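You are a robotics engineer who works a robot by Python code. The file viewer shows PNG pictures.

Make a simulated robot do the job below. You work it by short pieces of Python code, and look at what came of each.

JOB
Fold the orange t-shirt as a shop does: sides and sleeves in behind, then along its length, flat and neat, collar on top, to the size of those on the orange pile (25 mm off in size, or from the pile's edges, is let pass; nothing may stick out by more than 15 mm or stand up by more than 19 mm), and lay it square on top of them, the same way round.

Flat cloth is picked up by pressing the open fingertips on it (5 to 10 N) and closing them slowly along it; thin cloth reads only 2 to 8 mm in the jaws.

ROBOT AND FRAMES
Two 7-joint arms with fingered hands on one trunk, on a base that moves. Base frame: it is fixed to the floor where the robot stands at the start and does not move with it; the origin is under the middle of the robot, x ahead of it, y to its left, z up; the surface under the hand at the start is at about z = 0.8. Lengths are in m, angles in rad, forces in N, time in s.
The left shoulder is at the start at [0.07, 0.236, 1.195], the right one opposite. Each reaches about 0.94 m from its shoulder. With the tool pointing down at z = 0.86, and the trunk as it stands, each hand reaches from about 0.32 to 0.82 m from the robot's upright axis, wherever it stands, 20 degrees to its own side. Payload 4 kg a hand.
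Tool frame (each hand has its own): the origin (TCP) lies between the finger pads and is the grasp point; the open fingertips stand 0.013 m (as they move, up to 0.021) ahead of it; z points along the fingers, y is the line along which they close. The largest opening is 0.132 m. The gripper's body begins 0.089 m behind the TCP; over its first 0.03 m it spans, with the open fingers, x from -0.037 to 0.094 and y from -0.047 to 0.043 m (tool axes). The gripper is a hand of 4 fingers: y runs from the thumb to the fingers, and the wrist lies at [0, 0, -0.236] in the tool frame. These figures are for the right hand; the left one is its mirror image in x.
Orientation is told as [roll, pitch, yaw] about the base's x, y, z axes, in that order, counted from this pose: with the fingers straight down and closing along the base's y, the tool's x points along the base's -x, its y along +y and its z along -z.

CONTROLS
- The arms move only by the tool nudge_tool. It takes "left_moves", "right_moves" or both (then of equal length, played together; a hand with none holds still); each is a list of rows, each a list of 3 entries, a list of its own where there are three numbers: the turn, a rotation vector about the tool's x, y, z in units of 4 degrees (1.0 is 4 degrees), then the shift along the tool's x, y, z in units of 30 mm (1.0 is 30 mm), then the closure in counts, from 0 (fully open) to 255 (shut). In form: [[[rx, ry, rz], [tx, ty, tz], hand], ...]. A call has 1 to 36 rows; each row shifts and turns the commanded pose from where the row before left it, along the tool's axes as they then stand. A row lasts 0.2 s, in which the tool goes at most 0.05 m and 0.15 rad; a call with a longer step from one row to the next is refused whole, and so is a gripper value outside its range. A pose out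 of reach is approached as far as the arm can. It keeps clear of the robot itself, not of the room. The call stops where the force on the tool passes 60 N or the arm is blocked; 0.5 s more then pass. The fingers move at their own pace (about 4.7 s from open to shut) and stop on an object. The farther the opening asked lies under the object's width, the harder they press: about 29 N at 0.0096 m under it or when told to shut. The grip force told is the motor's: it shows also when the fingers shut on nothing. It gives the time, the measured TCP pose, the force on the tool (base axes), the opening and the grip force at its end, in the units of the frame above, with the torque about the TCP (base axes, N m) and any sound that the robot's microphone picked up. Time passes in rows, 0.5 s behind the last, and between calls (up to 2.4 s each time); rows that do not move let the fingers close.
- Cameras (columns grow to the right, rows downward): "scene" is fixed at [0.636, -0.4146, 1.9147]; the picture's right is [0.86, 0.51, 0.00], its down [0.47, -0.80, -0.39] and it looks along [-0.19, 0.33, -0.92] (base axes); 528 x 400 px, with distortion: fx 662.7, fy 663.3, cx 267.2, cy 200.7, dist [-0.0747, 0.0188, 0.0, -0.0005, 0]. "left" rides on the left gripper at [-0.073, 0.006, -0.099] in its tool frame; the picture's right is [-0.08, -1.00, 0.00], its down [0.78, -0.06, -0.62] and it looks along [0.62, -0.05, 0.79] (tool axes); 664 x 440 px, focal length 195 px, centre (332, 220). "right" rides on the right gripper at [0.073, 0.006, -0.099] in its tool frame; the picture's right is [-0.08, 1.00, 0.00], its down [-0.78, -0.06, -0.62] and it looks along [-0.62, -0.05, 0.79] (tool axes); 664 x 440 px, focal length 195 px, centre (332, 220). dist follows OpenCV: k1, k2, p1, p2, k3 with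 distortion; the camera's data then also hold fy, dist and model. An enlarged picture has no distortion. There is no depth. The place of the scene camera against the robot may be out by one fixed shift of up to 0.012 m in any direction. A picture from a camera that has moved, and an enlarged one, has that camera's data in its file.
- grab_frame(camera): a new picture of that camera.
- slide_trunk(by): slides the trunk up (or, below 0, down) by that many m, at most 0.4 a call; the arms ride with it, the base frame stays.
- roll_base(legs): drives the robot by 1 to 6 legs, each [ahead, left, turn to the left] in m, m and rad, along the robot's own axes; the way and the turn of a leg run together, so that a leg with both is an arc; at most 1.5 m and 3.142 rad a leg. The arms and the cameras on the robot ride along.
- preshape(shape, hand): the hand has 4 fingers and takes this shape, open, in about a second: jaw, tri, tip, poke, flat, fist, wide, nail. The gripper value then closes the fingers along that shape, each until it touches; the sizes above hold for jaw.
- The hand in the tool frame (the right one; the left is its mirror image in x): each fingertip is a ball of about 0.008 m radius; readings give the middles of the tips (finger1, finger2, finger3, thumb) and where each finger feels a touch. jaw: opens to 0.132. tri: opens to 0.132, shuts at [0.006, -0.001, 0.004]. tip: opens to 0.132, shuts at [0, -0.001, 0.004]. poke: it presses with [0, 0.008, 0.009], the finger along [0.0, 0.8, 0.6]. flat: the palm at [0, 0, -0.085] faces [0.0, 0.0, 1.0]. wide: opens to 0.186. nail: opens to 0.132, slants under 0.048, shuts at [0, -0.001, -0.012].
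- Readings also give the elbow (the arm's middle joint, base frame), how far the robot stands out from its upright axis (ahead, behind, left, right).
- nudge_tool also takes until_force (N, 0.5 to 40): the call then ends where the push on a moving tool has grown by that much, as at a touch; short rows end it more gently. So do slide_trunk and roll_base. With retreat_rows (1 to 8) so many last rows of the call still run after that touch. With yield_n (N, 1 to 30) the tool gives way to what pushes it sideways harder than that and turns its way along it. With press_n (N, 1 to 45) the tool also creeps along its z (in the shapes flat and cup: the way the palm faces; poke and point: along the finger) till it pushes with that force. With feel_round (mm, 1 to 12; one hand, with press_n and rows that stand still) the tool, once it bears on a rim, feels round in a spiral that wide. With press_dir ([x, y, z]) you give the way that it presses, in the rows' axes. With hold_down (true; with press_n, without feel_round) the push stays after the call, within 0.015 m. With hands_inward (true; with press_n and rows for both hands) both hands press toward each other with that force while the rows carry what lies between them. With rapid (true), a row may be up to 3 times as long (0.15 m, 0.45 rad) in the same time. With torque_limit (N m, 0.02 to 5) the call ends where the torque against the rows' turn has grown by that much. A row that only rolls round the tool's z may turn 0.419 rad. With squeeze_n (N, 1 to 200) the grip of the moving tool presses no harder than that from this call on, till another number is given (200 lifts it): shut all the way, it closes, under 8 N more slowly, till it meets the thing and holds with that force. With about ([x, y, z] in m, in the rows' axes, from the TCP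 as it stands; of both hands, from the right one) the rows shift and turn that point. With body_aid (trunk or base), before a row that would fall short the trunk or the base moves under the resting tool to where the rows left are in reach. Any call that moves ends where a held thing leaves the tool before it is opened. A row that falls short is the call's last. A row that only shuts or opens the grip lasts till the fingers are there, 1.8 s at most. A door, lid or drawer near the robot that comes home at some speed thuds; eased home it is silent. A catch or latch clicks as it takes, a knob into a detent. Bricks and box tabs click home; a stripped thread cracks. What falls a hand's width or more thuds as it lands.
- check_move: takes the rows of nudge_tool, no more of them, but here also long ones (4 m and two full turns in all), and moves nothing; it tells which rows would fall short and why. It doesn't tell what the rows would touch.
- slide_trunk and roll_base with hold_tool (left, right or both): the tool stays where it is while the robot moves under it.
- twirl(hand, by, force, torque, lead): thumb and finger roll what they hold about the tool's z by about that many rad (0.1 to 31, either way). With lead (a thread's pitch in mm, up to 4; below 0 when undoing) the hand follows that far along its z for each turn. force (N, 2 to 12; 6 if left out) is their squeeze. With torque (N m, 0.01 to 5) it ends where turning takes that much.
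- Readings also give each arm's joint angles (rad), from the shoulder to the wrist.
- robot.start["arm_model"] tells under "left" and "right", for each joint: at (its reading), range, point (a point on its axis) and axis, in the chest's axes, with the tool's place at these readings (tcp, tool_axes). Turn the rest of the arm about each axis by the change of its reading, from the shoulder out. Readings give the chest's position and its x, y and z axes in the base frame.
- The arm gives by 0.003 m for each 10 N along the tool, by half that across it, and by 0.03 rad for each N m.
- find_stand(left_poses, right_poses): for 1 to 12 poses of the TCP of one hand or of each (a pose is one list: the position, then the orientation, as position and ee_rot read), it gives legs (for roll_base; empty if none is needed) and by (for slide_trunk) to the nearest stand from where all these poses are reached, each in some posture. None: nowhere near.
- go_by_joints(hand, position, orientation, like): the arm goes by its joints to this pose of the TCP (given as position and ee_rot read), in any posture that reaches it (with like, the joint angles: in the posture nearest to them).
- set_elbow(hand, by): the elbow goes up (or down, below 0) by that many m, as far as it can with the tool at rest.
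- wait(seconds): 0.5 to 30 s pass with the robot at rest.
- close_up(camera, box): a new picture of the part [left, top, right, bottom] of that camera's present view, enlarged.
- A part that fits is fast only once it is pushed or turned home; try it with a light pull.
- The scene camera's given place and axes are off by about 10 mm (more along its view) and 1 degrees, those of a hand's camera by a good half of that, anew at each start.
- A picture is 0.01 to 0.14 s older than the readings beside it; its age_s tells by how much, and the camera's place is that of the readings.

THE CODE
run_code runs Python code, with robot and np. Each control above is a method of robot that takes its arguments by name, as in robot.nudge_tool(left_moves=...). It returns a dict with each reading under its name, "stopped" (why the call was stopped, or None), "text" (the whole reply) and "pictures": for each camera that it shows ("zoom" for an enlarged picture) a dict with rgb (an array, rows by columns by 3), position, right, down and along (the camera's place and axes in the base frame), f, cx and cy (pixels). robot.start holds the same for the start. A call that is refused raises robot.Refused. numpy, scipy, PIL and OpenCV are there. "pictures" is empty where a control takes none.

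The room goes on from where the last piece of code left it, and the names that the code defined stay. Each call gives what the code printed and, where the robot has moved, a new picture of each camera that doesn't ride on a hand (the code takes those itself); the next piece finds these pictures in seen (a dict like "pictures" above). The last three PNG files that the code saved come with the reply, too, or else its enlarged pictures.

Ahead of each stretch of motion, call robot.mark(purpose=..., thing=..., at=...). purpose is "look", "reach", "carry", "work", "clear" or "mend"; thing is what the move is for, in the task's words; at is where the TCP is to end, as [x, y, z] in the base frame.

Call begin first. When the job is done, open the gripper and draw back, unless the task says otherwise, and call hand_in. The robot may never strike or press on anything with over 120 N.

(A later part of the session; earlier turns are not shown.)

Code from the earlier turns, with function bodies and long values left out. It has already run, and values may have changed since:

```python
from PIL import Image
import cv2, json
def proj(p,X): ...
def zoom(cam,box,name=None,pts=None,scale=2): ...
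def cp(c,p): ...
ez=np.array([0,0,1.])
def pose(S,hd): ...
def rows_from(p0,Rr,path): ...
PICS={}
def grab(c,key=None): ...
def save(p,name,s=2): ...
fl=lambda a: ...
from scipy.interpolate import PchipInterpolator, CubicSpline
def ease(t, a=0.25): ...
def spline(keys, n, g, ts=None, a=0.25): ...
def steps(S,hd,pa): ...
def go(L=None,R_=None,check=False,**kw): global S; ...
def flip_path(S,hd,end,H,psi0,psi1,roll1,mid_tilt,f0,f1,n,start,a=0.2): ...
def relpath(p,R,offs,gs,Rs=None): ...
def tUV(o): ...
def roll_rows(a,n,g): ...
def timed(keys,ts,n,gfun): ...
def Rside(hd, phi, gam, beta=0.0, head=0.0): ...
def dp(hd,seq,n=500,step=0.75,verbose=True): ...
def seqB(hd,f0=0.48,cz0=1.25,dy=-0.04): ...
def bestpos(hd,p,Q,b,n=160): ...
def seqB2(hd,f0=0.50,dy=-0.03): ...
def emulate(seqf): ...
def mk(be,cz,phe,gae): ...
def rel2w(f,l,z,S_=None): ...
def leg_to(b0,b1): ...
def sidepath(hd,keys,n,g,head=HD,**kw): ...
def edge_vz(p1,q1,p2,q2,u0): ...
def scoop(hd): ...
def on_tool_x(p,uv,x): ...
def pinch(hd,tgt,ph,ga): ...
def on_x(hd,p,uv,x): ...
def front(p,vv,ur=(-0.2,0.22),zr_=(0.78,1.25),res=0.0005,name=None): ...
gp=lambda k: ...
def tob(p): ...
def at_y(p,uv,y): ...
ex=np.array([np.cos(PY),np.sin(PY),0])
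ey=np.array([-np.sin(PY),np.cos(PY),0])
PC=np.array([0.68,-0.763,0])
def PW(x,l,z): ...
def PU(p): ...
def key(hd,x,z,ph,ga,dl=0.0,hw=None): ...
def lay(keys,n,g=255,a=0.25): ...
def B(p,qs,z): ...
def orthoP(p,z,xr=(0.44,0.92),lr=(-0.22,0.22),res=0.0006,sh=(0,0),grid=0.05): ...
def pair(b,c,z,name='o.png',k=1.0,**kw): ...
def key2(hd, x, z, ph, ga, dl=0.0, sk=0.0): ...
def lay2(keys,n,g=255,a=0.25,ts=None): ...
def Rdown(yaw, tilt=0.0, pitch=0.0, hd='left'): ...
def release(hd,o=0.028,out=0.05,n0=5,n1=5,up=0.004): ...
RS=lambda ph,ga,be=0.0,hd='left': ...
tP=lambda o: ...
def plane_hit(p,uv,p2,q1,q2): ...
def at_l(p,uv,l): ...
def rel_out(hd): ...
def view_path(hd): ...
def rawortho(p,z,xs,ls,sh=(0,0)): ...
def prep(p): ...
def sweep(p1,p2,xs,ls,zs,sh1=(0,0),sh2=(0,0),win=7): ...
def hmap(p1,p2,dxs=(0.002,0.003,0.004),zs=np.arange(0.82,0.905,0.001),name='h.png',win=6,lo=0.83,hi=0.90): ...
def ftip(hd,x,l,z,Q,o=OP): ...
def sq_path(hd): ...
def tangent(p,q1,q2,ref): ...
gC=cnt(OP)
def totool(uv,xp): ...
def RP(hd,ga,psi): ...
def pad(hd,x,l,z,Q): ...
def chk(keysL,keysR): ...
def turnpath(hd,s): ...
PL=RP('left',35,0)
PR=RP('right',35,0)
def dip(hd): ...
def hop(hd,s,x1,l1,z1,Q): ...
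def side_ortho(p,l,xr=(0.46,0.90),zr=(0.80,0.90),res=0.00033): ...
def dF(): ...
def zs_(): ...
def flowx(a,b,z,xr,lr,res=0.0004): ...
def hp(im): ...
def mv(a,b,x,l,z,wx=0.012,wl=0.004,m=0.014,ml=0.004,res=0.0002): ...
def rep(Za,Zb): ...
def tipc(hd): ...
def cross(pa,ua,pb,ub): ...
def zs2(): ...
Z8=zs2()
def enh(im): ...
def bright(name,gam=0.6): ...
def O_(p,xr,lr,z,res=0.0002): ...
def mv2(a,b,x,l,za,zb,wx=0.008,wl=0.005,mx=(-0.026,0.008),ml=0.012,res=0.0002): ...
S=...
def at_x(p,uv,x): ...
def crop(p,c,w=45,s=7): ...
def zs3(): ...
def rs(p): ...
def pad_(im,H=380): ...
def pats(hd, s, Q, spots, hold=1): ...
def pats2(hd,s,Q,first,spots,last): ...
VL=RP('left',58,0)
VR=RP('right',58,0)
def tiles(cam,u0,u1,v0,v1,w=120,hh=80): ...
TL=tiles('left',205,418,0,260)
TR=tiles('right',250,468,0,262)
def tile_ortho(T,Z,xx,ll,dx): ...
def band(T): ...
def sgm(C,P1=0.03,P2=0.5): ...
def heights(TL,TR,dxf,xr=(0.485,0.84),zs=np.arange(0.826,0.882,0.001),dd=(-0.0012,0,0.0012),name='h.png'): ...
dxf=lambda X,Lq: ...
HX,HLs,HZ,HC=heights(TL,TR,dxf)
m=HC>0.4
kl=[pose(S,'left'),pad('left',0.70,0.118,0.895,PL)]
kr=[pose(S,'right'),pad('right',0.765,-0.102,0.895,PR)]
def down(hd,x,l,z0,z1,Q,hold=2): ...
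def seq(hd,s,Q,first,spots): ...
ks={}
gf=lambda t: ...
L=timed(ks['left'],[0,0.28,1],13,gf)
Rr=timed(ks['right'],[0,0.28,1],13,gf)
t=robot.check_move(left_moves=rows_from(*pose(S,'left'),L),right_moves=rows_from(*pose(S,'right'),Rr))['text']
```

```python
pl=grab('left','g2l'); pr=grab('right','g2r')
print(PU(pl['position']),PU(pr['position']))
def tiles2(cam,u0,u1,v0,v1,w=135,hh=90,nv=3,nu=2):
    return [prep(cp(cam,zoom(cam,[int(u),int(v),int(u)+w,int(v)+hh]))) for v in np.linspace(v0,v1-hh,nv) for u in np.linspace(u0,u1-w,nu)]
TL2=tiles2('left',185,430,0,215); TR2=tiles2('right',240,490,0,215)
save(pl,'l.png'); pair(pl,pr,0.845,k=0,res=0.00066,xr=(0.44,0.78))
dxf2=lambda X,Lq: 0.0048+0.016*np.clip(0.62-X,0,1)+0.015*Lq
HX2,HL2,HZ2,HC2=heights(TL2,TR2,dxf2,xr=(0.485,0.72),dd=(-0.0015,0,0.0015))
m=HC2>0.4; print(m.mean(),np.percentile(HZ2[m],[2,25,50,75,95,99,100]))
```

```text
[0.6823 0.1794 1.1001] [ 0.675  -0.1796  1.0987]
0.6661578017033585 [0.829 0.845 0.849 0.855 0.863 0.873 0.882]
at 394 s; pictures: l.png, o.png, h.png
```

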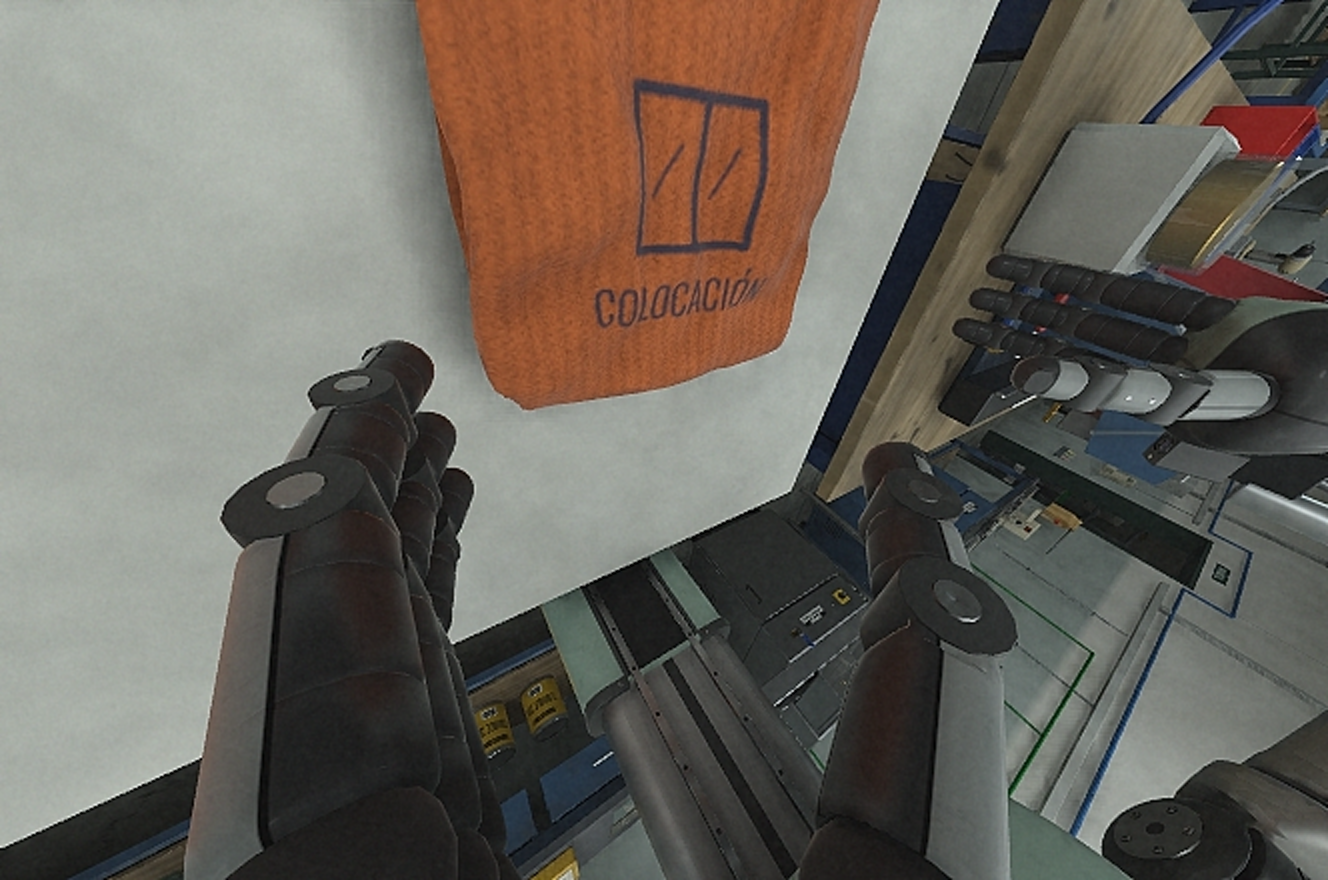

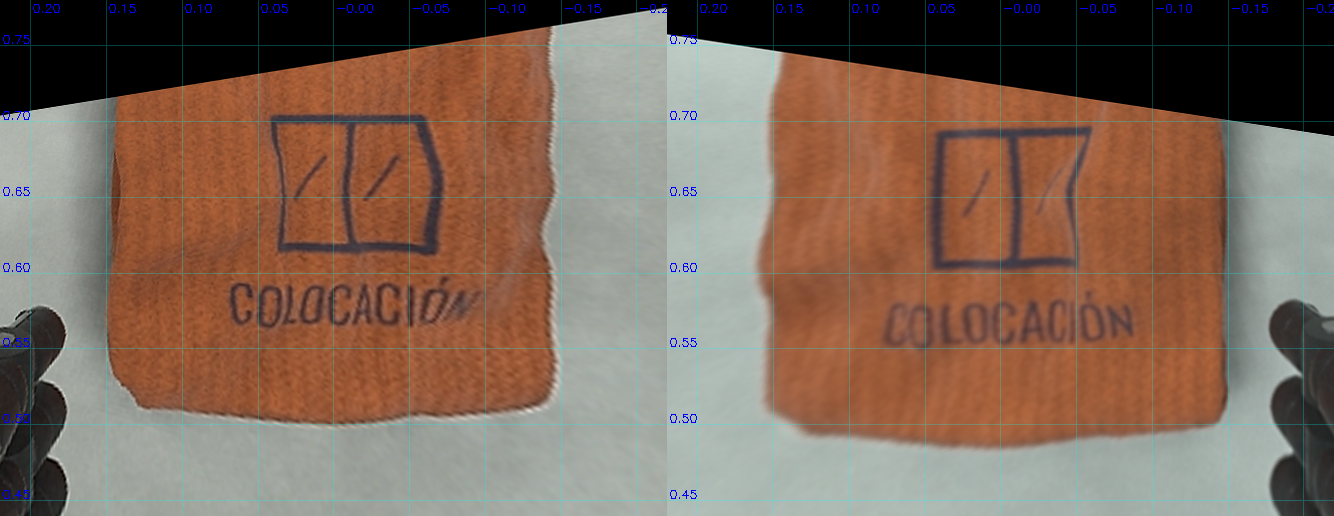

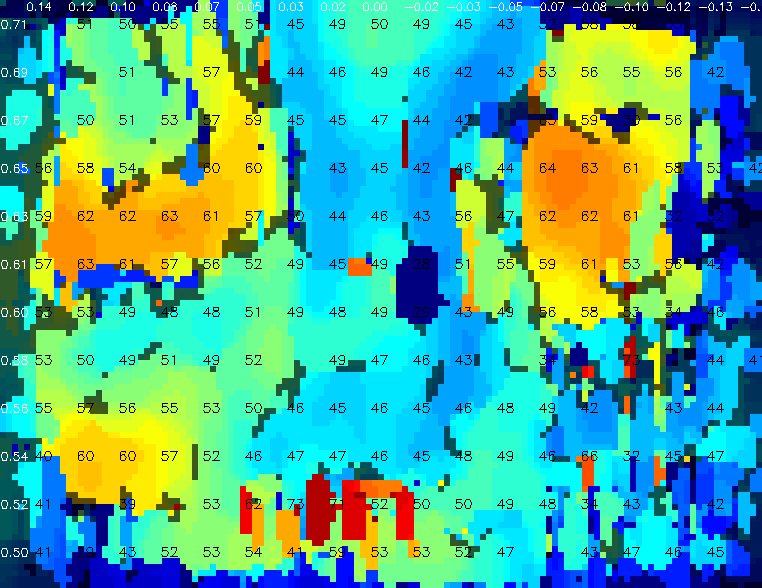

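```python
kl=[pose(S,'left'),(PW(0.405,0.15,1.04),VL)]; kr=[pose(S,'right'),(PW(0.405,-0.15,1.04),VR)]
L=spline(kl,9,0); Rr=spline(kr,9,0)
t=robot.check_move(left_moves=rows_from(*pose(S,'left'),L),right_moves=rows_from(*pose(S,'right'),Rr))['text']; print(t[:400])
if t.startswith('every'):
    robot.mark(purpose='clear',thing='orange t-shirt',at=fl(Rr[-1][0]))
    go(L,Rr); print(S['left_elbow'],S['right_elbow'])
    pl=grab('left','g3l'); pr=grab('right','g3r'); print(PU(pl['position']),PU(pr['position']))
    ql3=cp('left',zoom('left',[215,0,425,140],'l.png')); qr3=cp('right',zoom('right',[245,0,455,140],'r.png'))
    kw=dict(xr=(0.46,0.55),lr=(-0.17,0.17),res=0.00026,grid=0.01)
    Image.fromarray(np.vstack([orthoP(ql3,0.84,**kw),orthoP(qr3,0.84,**kw)])).save('o.png')
```

```text
left hand would fall short: row 5, 6, 7, 8, 9 (row 5: joint 4 at its end (1 is at the shoulder); short by 0.015 m and 0.0 rad; the last pose is in reach with the trunk moved by -0.35 m; with body_aid the robot looks for a place from which the rows are in reach)
right hand would fall short: row 5, 6, 7, 8, 9 (row 5: joint 4 at its end (1 is at the shoulder); short by 0.011 m and 0.0 rad; the last p
at 394 s; pictures: scene
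```

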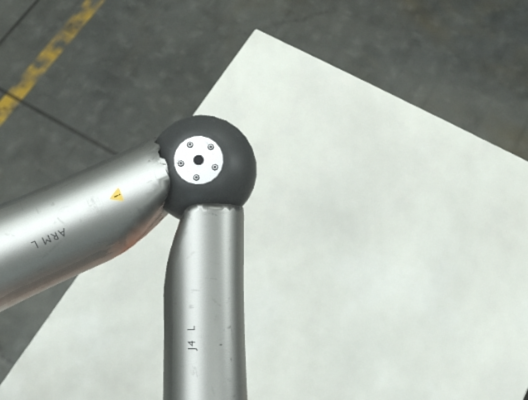

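```python
done=False
for x,l,z,ga in((0.41,0.17,0.97,45),(0.41,0.18,0.95,42),(0.42,0.19,0.94,38),(0.43,0.2,0.93,35)):
    kl=[pose(S,'left'),(PW(x,l,z),RP('left',ga,0))]; kr=[pose(S,'right'),(PW(x,-l,z),RP('right',ga,0))]
    L=spline(kl,10,0); Rr=spline(kr,10,0)
    t=robot.check_move(left_moves=rows_from(*pose(S,'left'),L),right_moves=rows_from(*pose(S,'right'),Rr))['text']; print(x,l,z,ga,t[:160].replace('\n',' | '))
    if t.startswith('every'): done=True; break
if done:
    robot.mark(purpose='clear',thing='orange t-shirt',at=fl(Rr[-1][0]))
    go(L,Rr); print(S['left_elbow'],S['right_elbow'])
    pl=grab('left','g3l'); pr=grab('right','g3r'); print(PU(pl['position']),PU(pr['position']))
    save(pl,'l.png'); save(pr,'r.png')
    kw=dict(xr=(0.46,0.55),lr=(-0.17,0.17),res=0.00026,grid=0.01)
    Image.fromarray(np.vstack([orthoP(pl,0.84,**kw),orthoP(pr,0.84,**kw)])).save('o.png')
```

```text
0.41 0.17 0.97 45 every row is in reach | left fingertips at the last pose, as now bent (base frame): [[0.43, -0.546, 0.914], [0.407, -0.546, 0.914], [0.384, -0.547, 0.914], [0.408
t 396.8 stopped None base [0.1778, -0.7648, 0.012] chest [0.1814, -0.7615, 1.3454]
  left uv [-0.1307 -0.5993  0.9701] {'position': [0.4083, -0.5953, 0.9701], 'ee_rot': [-0.782, 0.007, 0.005], 'wrist_force': [0.0, -0.1, -0.3], 'opening': 0.1319, 'grip_force': 0.1, 'joint angles': [1.463, 1.611, -2.201, 2.508, -0.581, 0.058, -2.531]}
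  right uv [-0.1156 -0.9413  0.9692] {'position': [0.4135, -0.9376, 0.9692], 'ee_rot': [-0.778, 0.0, -3.129], 'wrist_force': [0.7, 0.4, 0.2], 'opening': 0.1317, 'grip_force': 0.0, 'joint angles': [1.531, 1.663, -2.244, 2.491, -0.621, 0.096, -2.567]}
  extra {"left joints allow a turn about the tool's z of": [0.349, -5.411], "right joints allow a turn about the tool's z of": [5.585, -0.349]}
[0.2529, -0.1771, 1.326] [0.2469, -1.344, 1.3261]
[0.4913 0.2379 1.0302] [ 0.4844 -0.2389  1.0303]
at 397 s; pictures: scene, l.png, r.png, o.png
```

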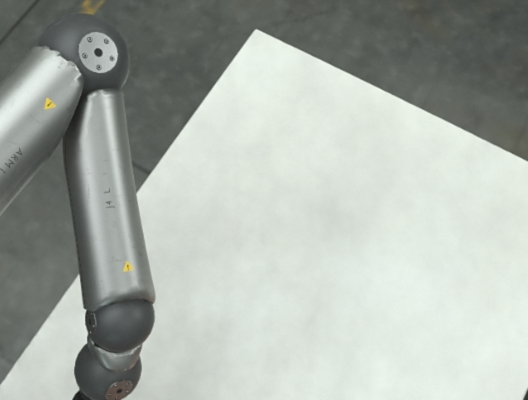

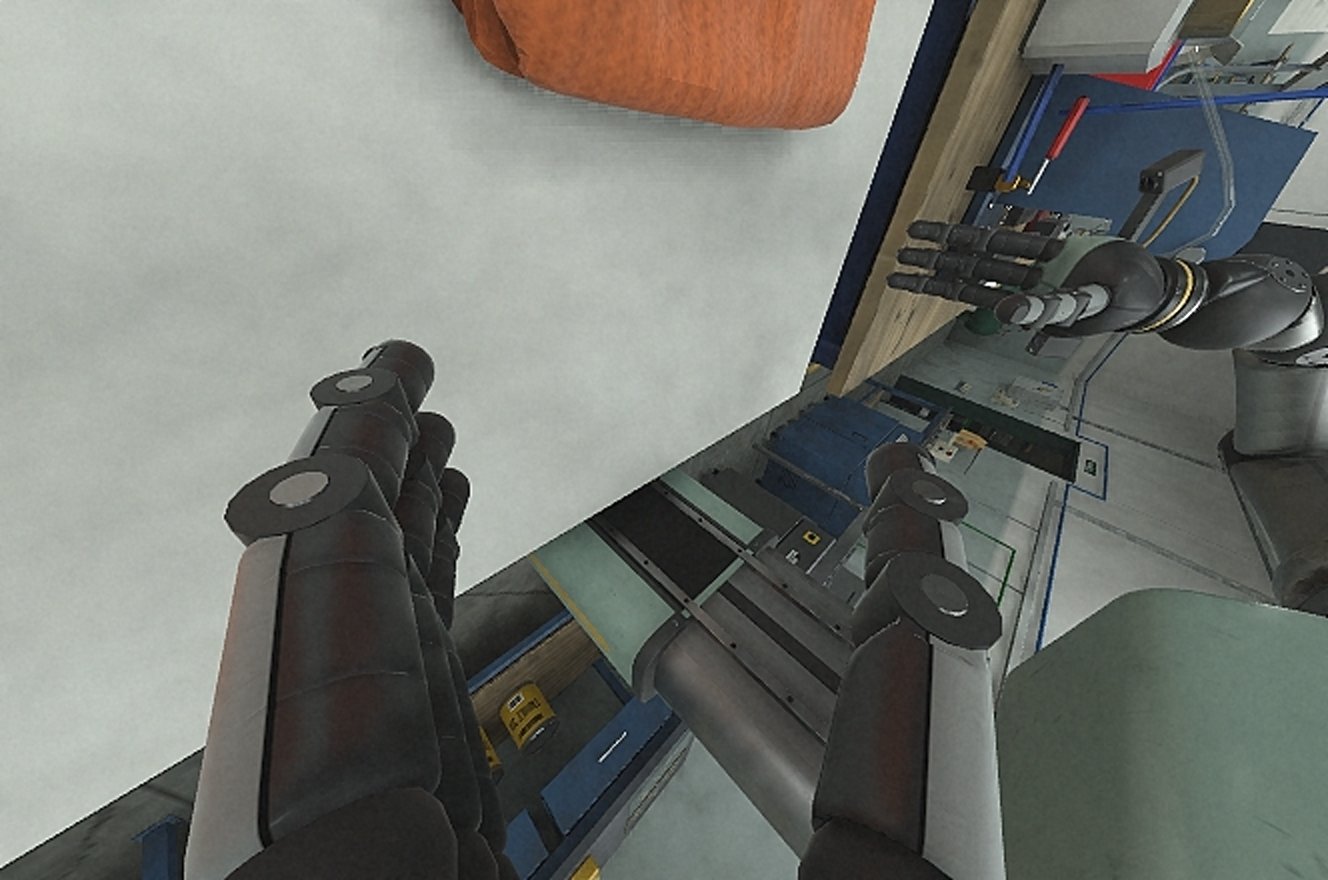

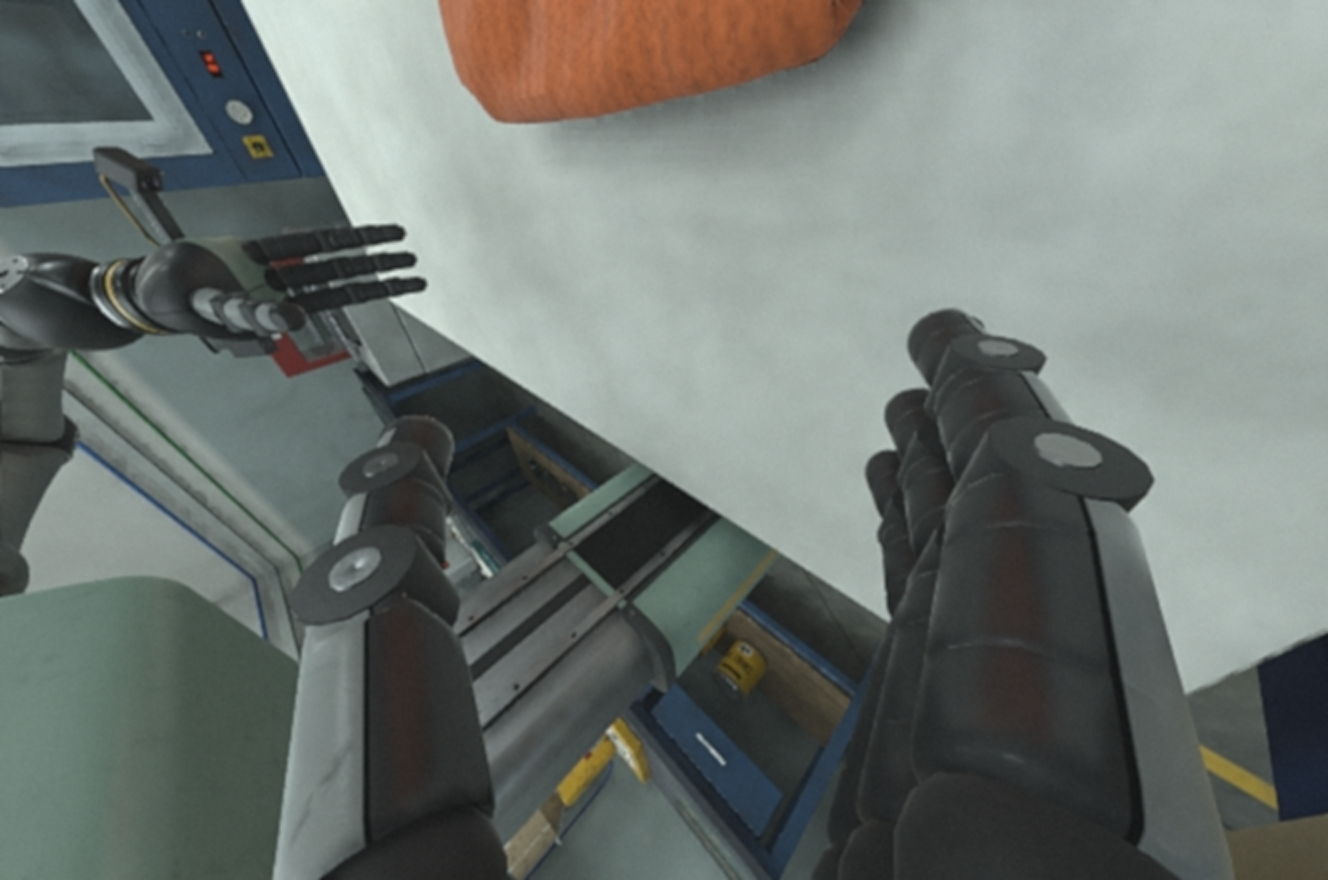

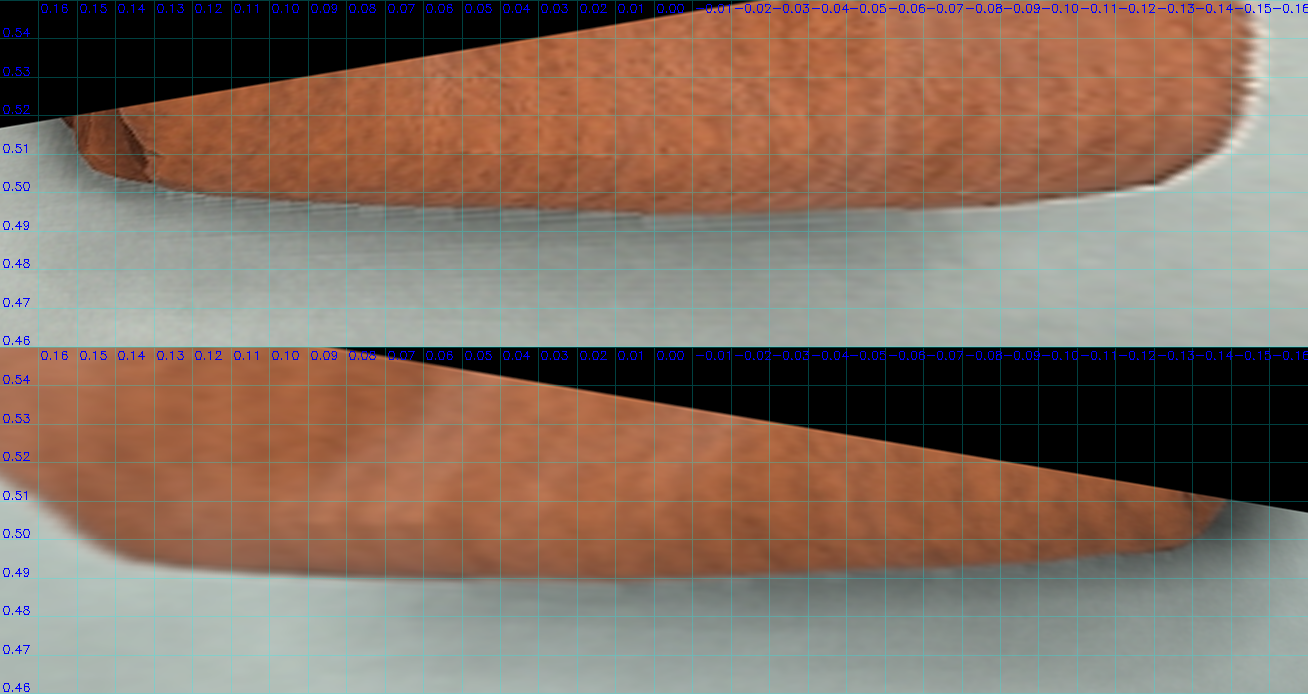

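```python
ims=[]
for k,z in(('l_l',0.828),('l_r',0.828),('m_l',0.828),('m_r',0.828)):
    p=gp(k); print(k,PU(p['position'])); ims.append(orthoP(p,z,xr=(0.47,0.88),lr=(-0.18,0.18),res=0.001,grid=0.02))
Image.fromarray(np.hstack(ims)).save('o.png')
Image.fromarray(cv2.resize((np.clip((Z8['r']['rgb']/255.)**0.6*1.1,0,1)*255).astype(np.uint8),None,fx=2,fy=2,interpolation=cv2.INTER_CUBIC)).save('r.png'); print(PU(Z8['r']['position']))
ims=[]
for k,z,lr in(('f3l',0.835,(0.12,0.165)),('f4l',0.835,(0.12,0.165)),('d5l',0.835,(0.12,0.165)),('f3r',0.835,(-0.165,-0.12)),('f4r',0.835,(-0.165,-0.12)),('f2r',0.83,(-0.165,-0.12))):
    ims.append(orthoP(gp(k),z,xr=(0.52,0.70) if k!='f2r' else (0.66,0.84),lr=lr,res=0.00021,grid=0.01)[:850])
Image.fromarray(np.hstack(ims)).save('e.png')
```

```text
l_l [0.7569 0.2281 1.5992]
l_r [ 0.7562 -0.1981  1.5935]
m_l [0.4431 0.2214 1.0806]
m_r [ 0.4429 -0.1878  1.0873]
[ 0.6754 -0.1948  0.9057]
at 397 s; pictures: o.png, r.png, e.png
```

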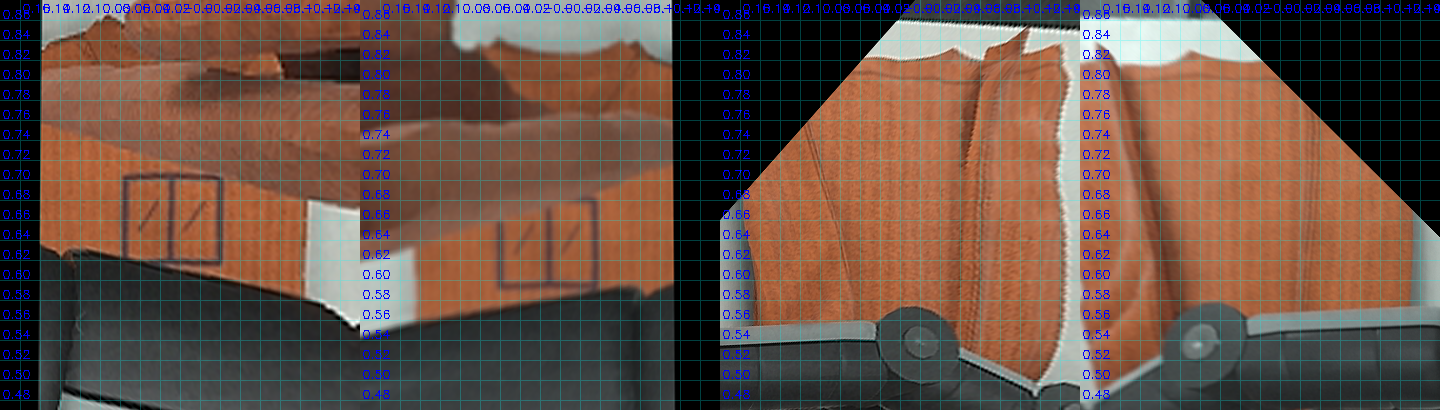

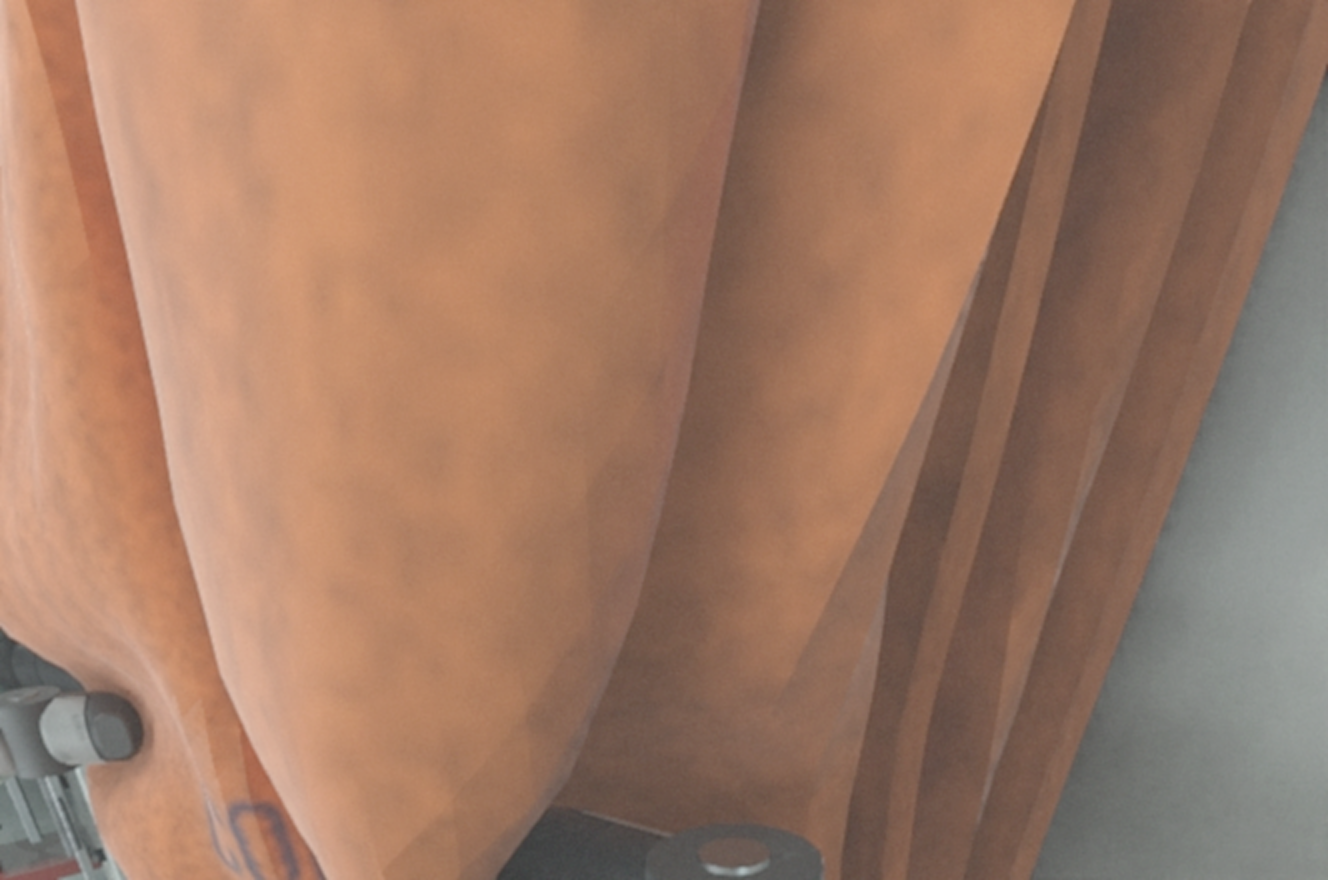

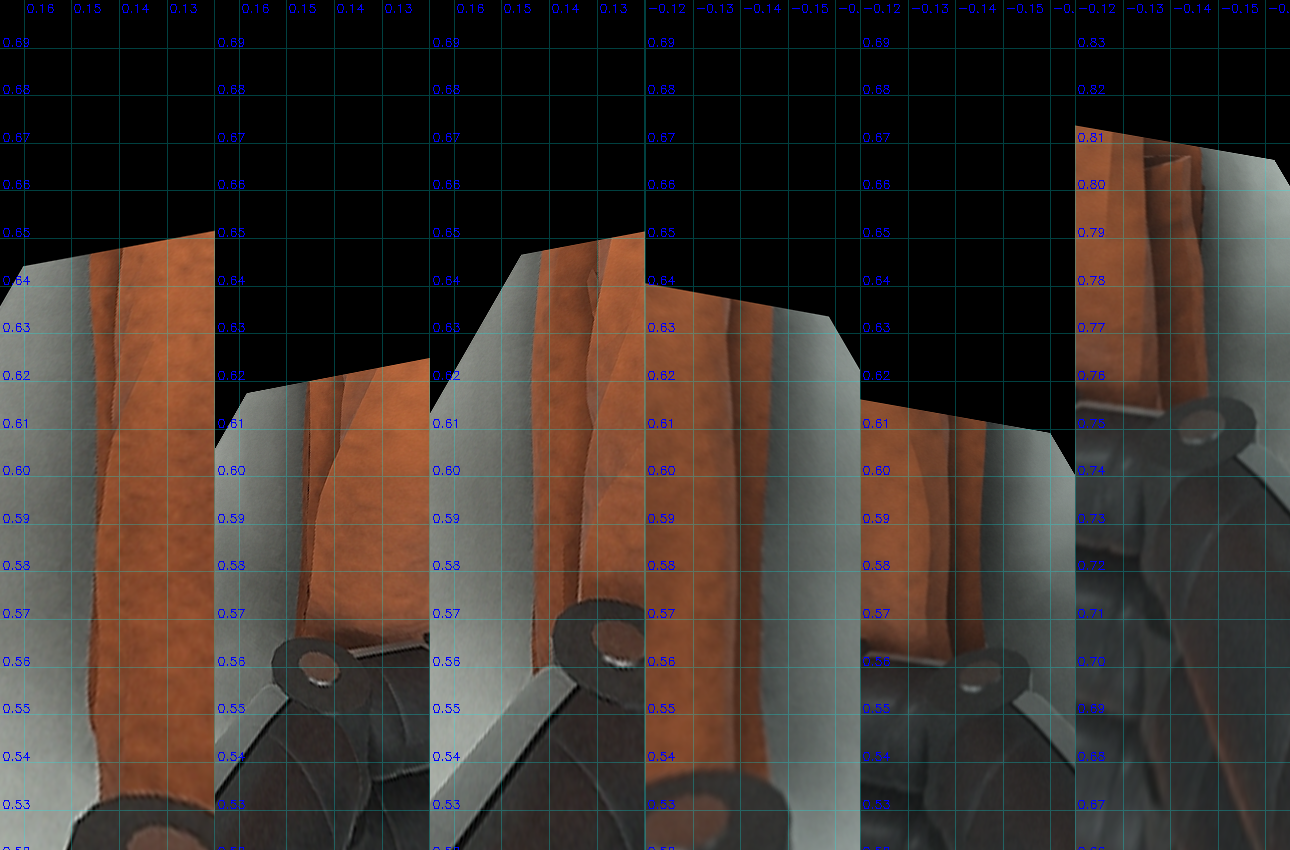

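```python
p=Z8['r']
for nm,u in(('mine',(970,300)),('a',(1040,300)),('b',(1150,300)),('c',(1245,300)),('a2',(950,650)),('b2',(1035,650)),('c2',(1115,650))):
    print(nm,[B(p,[u],z)[0] for z in(0.803,0.812,0.82,0.828,0.835)])
p=gp('c2r'); print('c2r near corner',PU(p['position']))
z=cv2.resize(p['rgb'][110:190,325:405],None,fx=8,fy=8,interpolation=cv2.INTER_CUBIC)
q=gp('c4r'); z2=cv2.resize(q['rgb'][0:80,305:385],None,fx=8,fy=8,interpolation=cv2.INTER_CUBIC)
Image.fromarray((np.clip((np.hstack([z,z2])/255.)**0.6*1.1,0,1)*255).astype(np.uint8)).save('o.png')
p=PICS['e3zr']; print('e3zr',[ (B(p,[u],z)) for u,z in(((503,240),0.82),((507,380),0.821),((545,380),0.813),((632,235),0.808),((657,320),0.802))])
p=PICS['e3zl']; print('e3zl',[ (B(p,[u],z)) for u,z in(((608,200),0.817),((615,380),0.818),((574,270),0.8096),((601,75),0.807),((572,150),0.802))])
```

```text
mine [(0.671, -0.105), (0.672, -0.113), (0.672, -0.12), (0.672, -0.127), (0.673, -0.133)]
a [(0.671, -0.114), (0.671, -0.121), (0.672, -0.127), (0.672, -0.133), (0.672, -0.139)]
b [(0.671, -0.125), (0.671, -0.131), (0.671, -0.137), (0.672, -0.142), (0.672, -0.147)]
c [(0.67, -0.134), (0.671, -0.139), (0.671, -0.144), (0.671, -0.149), (0.672, -0.153)]
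a2 [(0.637, -0.11), (0.641, -0.118), (0.644, -0.124), (0.647, -0.131), (0.649, -0.137)]
b2 [(0.64, -0.122), (0.643, -0.128), (0.646, -0.134), (0.648, -0.14), (0.651, -0.145)]
c2 [(0.642, -0.131), (0.645, -0.137), (0.647, -0.142), (0.65, -0.147), (0.652, -0.151)]
c2r near corner [ 0.4681 -0.2082  0.9203]
e3zr [[(0.81, -0.127)], [(0.789, -0.128)], [(0.787, -0.128)], [(0.81, -0.141)], [(0.796, -0.141)]]
e3zl [[(0.816, 0.139)], [(0.792, 0.141)], [(0.805, 0.139)], [(0.828, 0.13)], [(0.818, 0.132)]]
at 397 s; pictures: o.png
```

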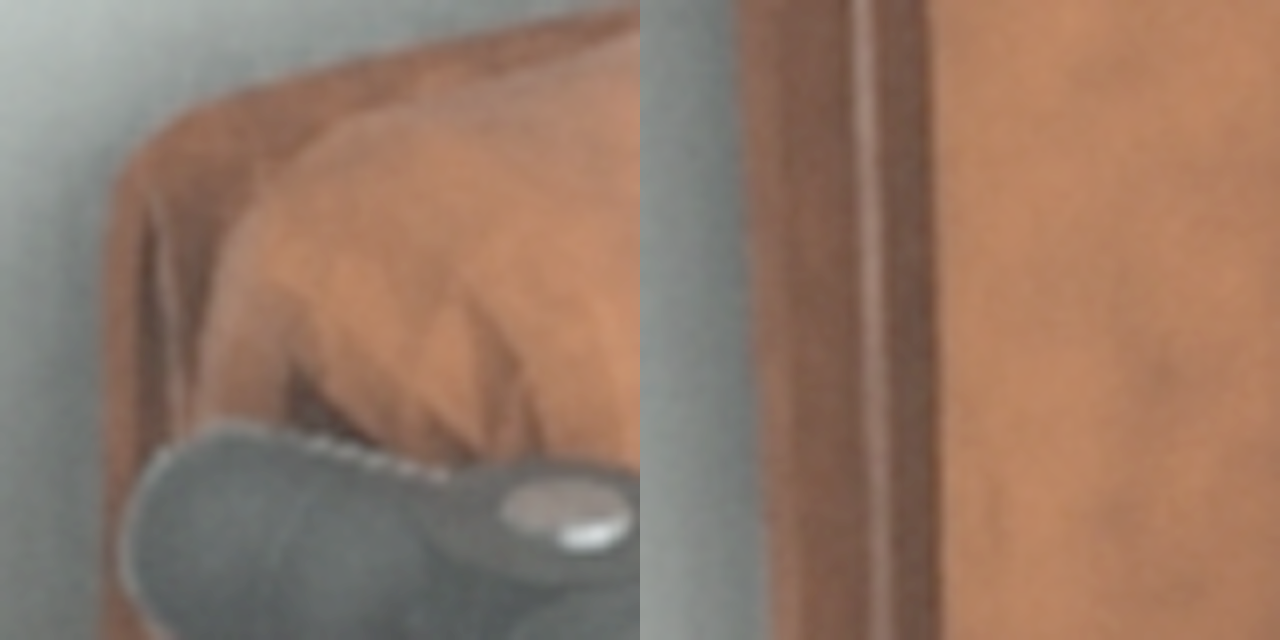

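```python
WL=RS(0,57,0,'left'); WR=RS(0,57,0,'right'); n=29
def turnback(hd,s,Qe,ze):
    p0,Q0=pose(S,hd); pe,_=ftip(hd,0.540,s*0.170,ze,Qe)
    ks=np.array([p0,PW(0.48,s*0.19,0.975),PW(0.525,s*0.20,0.955),PW(0.54,s*0.192,0.90),pe])
    f=PchipInterpolator([0,0.28,0.55,0.80,1],ks); out=[]
    for i in range(1,n+1):
        t=i/n; e=float(np.clip(ease(np.array([np.clip(t/0.90,0,1)]),0.12)[0],0,1))
        out.append((f(t),RS(-180*(1-e),45+12*e,0,hd),gC))
    return out
L=turnback('left',1,WL,0.851); Rr=turnback('right',-1,WR,0.839)
t=robot.check_move(left_moves=rows_from(*pose(S,'left'),L),right_moves=rows_from(*pose(S,'right'),Rr))['text']; print(t[:300])
print([steps(S,'left',L),steps(S,'right',Rr)])
if t.startswith('every'):
    robot.mark(purpose='reach',thing='orange t-shirt',at=fl(Rr[-1][0]))
    go(L,Rr); print(tipc('left'),tipc('right'),S['right_elbow'])
    pl=grab('left','h1l'); pr=grab('right','h1r')
    zl=cp('left',zoom('left',[170,90,400,360],'l.png')); zr=cp('right',zoom('right',[290,90,520,360],'r.png')); PICS['h1zl']=zl; PICS['h1zr']=zr
```

```text
every row is in reach
left fingertips at the last pose, as now bent (base frame): [[0.516, -0.646, 0.883], [0.539, -0.645, 0.884], [0.562, -0.645, 0.884], [0.537, -0.519, 0.803]]
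right fingertips at the last pose, as now bent (base frame): [[0.518, -0.884, 0.872], [0.541, -0.883, 0.872], [0.564, -0.
[(np.float64(0.01), np.float64(0.137)), (np.float64(0.013), np.float64(0.137))]
t 403.0 stopped None base [0.1778, -0.7648, 0.012] chest [0.1836, -0.7614, 1.3455]
  left uv [-0.0022 -0.5808  0.8471] {'position': [0.5373, -0.5805, 0.8471], 'ee_rot': [0.583, 0.003, -3.124], 'wrist_force': [0.0, 0.0, -0.2], 'opening': 0.0119, 'grip_force': 0.0, 'joint angles': [1.265, 1.134, -2.059, 2.04, -0.503, -0.009, 0.698]}
  right uv [ 0.0125 -0.948   0.8352] {'position': [0.5414, -0.948, 0.8352], 'ee_rot': [0.583, 0.002, 0.016], 'wrist_force': [0.7, 0.4, 0.3], 'opening': 0.0119, 'grip_force': 0.0, 'joint angles': [1.241, 1.14, -2.054, 1.993, -0.501, 0.031, 0.653]}
  extra {"left joints allow a turn about the tool's z of": [3.84, -2.269], "right joints allow a turn about the tool's z of": [2.443, -3.665]}
[[0.5177 0.1702 0.8505]
 [0.5399 0.17   0.8504]
 [0.5617 0.1704 0.8511]
 [0.5393 0.1951 0.8356]] [[ 0.5162 -0.1693  0.8394]
 [ 0.5392 -0.1684  0.8392]
 [ 0.5621 -0.1695  0.8381]
 [ 0.5392 -0.1941  0.8242]] [0.4121, -1.298, 1.277]
at 403 s; pictures: scene, l.png, r.png
```

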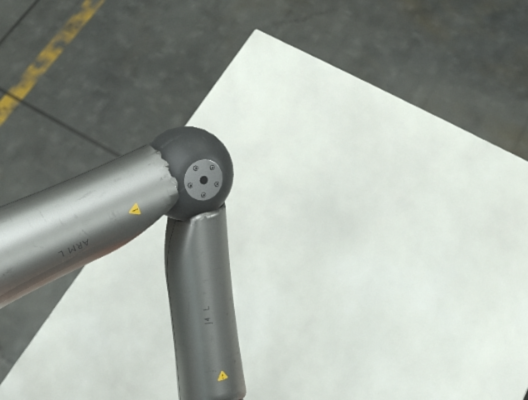

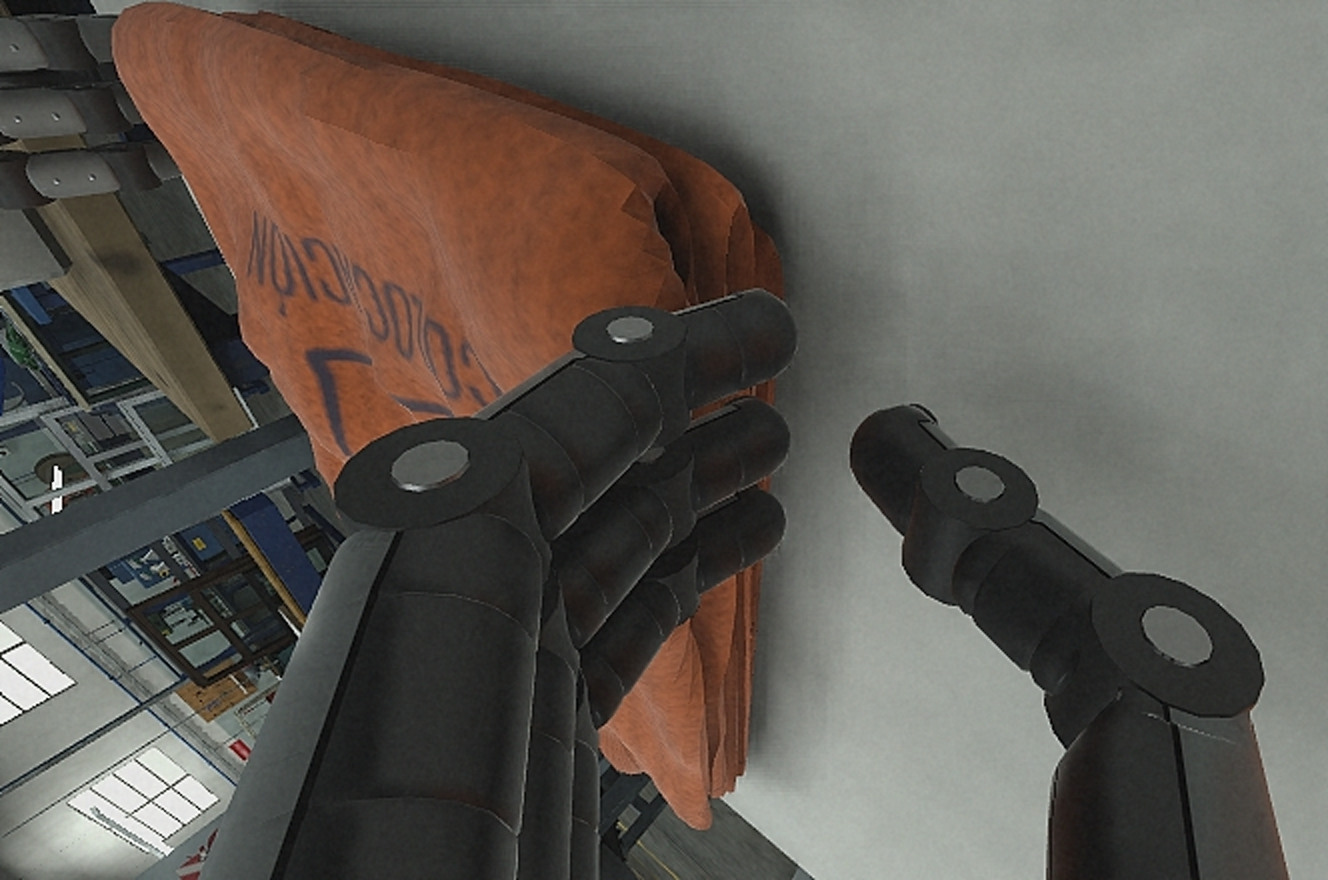

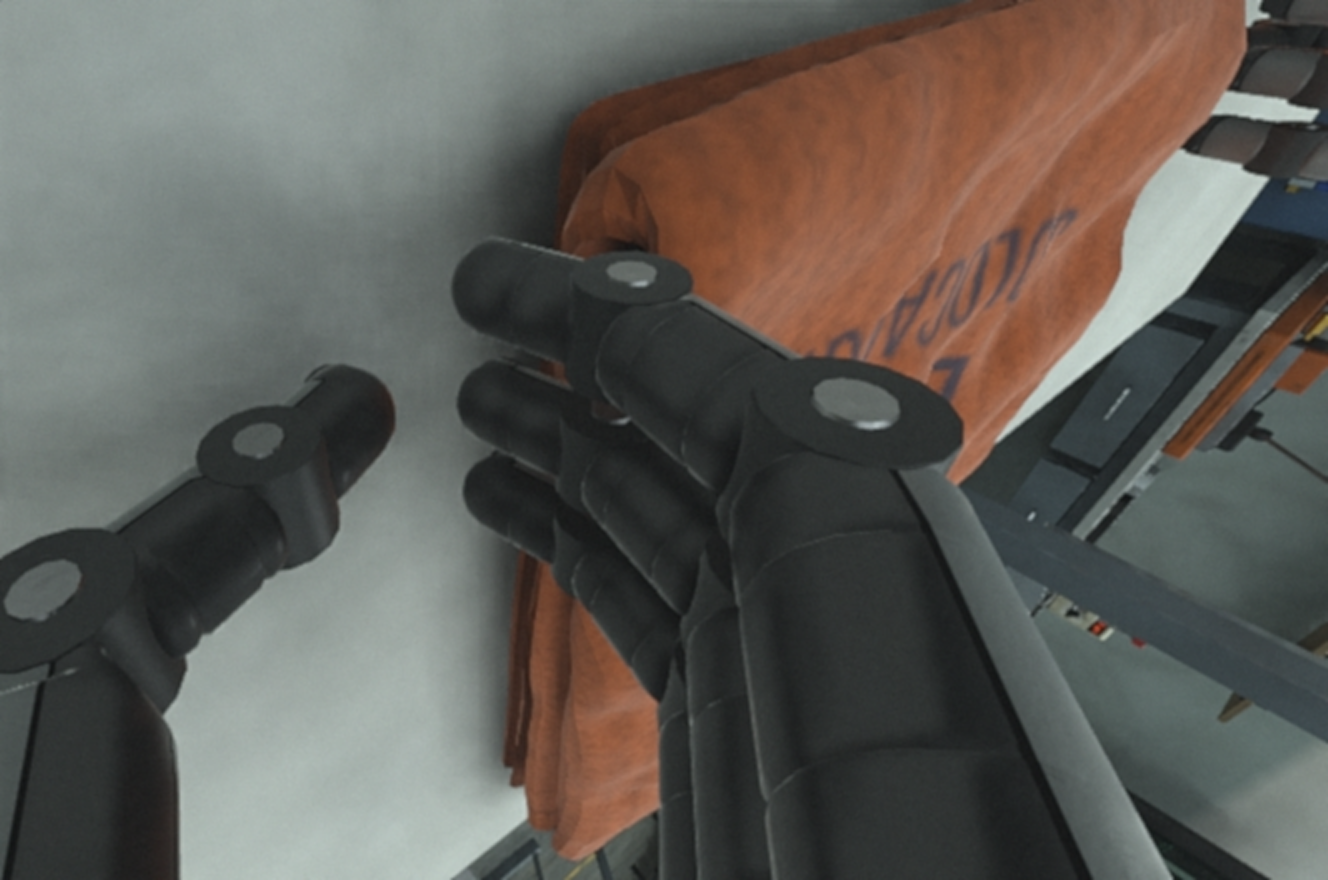

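```python
def push(hd,s,Q,x,l_in,z,x2,z2,l_out=0.168):
    c=tipc(hd)[1]; l0=abs(c[1])
    pts=[(x,l0+f*(l_in-l0),z) for f in(0.2,0.5,0.8,1,1)]+[(x,l_in+0.3*(l_out-l_in),z),(x+0.05*(x2-x),l_in+0.75*(l_out-l_in),z),(x+0.35*(x2-x),l_out,z+0.35*(z2-z)),(x+0.78*(x2-x),l_out,z2),(x2,l_out,z2)]
    return [(*ftip(hd,X,s*Lq,Z,Q),gC) for X,Lq,Z in pts]
L=push('left',1,WL,0.545,0.137,0.851,0.608,0.851); Rr=push('right',-1,WR,0.540,0.136,0.839,0.605,0.839)
robot.mark(purpose='work',thing='orange t-shirt',at=fl(Rr[4][0]))
go(L,Rr)
pl=grab('left','h2l'); pr=grab('right','h2r')
zl=cp('left',zoom('left',[200,10,400,200],'l.png')); zr=cp('right',zoom('right',[290,0,490,190],'r.png')); PICS['h2zl']=zl; PICS['h2zr']=zr
ims=[]
for p,z,lr in((PICS['h1zl'],0.852,(0.12,0.175)),(zl,0.852,(0.12,0.175)),(PICS['h1zr'],0.836,(-0.17,-0.115)),(zr,0.836,(-0.17,-0.115))):
    ims.append(orthoP(p,z,xr=(0.48,0.60),lr=lr,res=0.00017,grid=0.01))
Image.fromarray(np.hstack(ims)).save('e.png'); bright('e.png',0.7)
```

```text
t 405.5 stopped None base [0.1778, -0.7648, 0.012] chest [0.184, -0.7615, 1.3442]
  left uv [ 0.0666 -0.5796  0.8487] {'position': [0.6061, -0.5813, 0.8487], 'ee_rot': [0.574, 0.0, -3.124], 'wrist_force': [0.1, -0.1, -0.4], 'opening': 0.0119, 'grip_force': 0.1, 'joint angles': [1.318, 1.016, -2.014, 1.862, -0.564, 0.112, 0.745]}
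  right uv [ 0.0786 -0.9441  0.8362] {'position': [0.6075, -0.946, 0.8362], 'ee_rot': [0.574, -0.002, 0.016], 'wrist_force': [0.3, 0.2, 0.1], 'opening': 0.0119, 'grip_force': 0.1, 'joint angles': [1.292, 1.026, -2.016, 1.827, -0.553, 0.134, 0.695]}
  extra {"left joints allow a turn about the tool's z of": [3.84, -2.269], "right joints allow a turn about the tool's z of": [2.443, -3.84]}
at 405 s; pictures: scene, l.png, r.png, e.png
```

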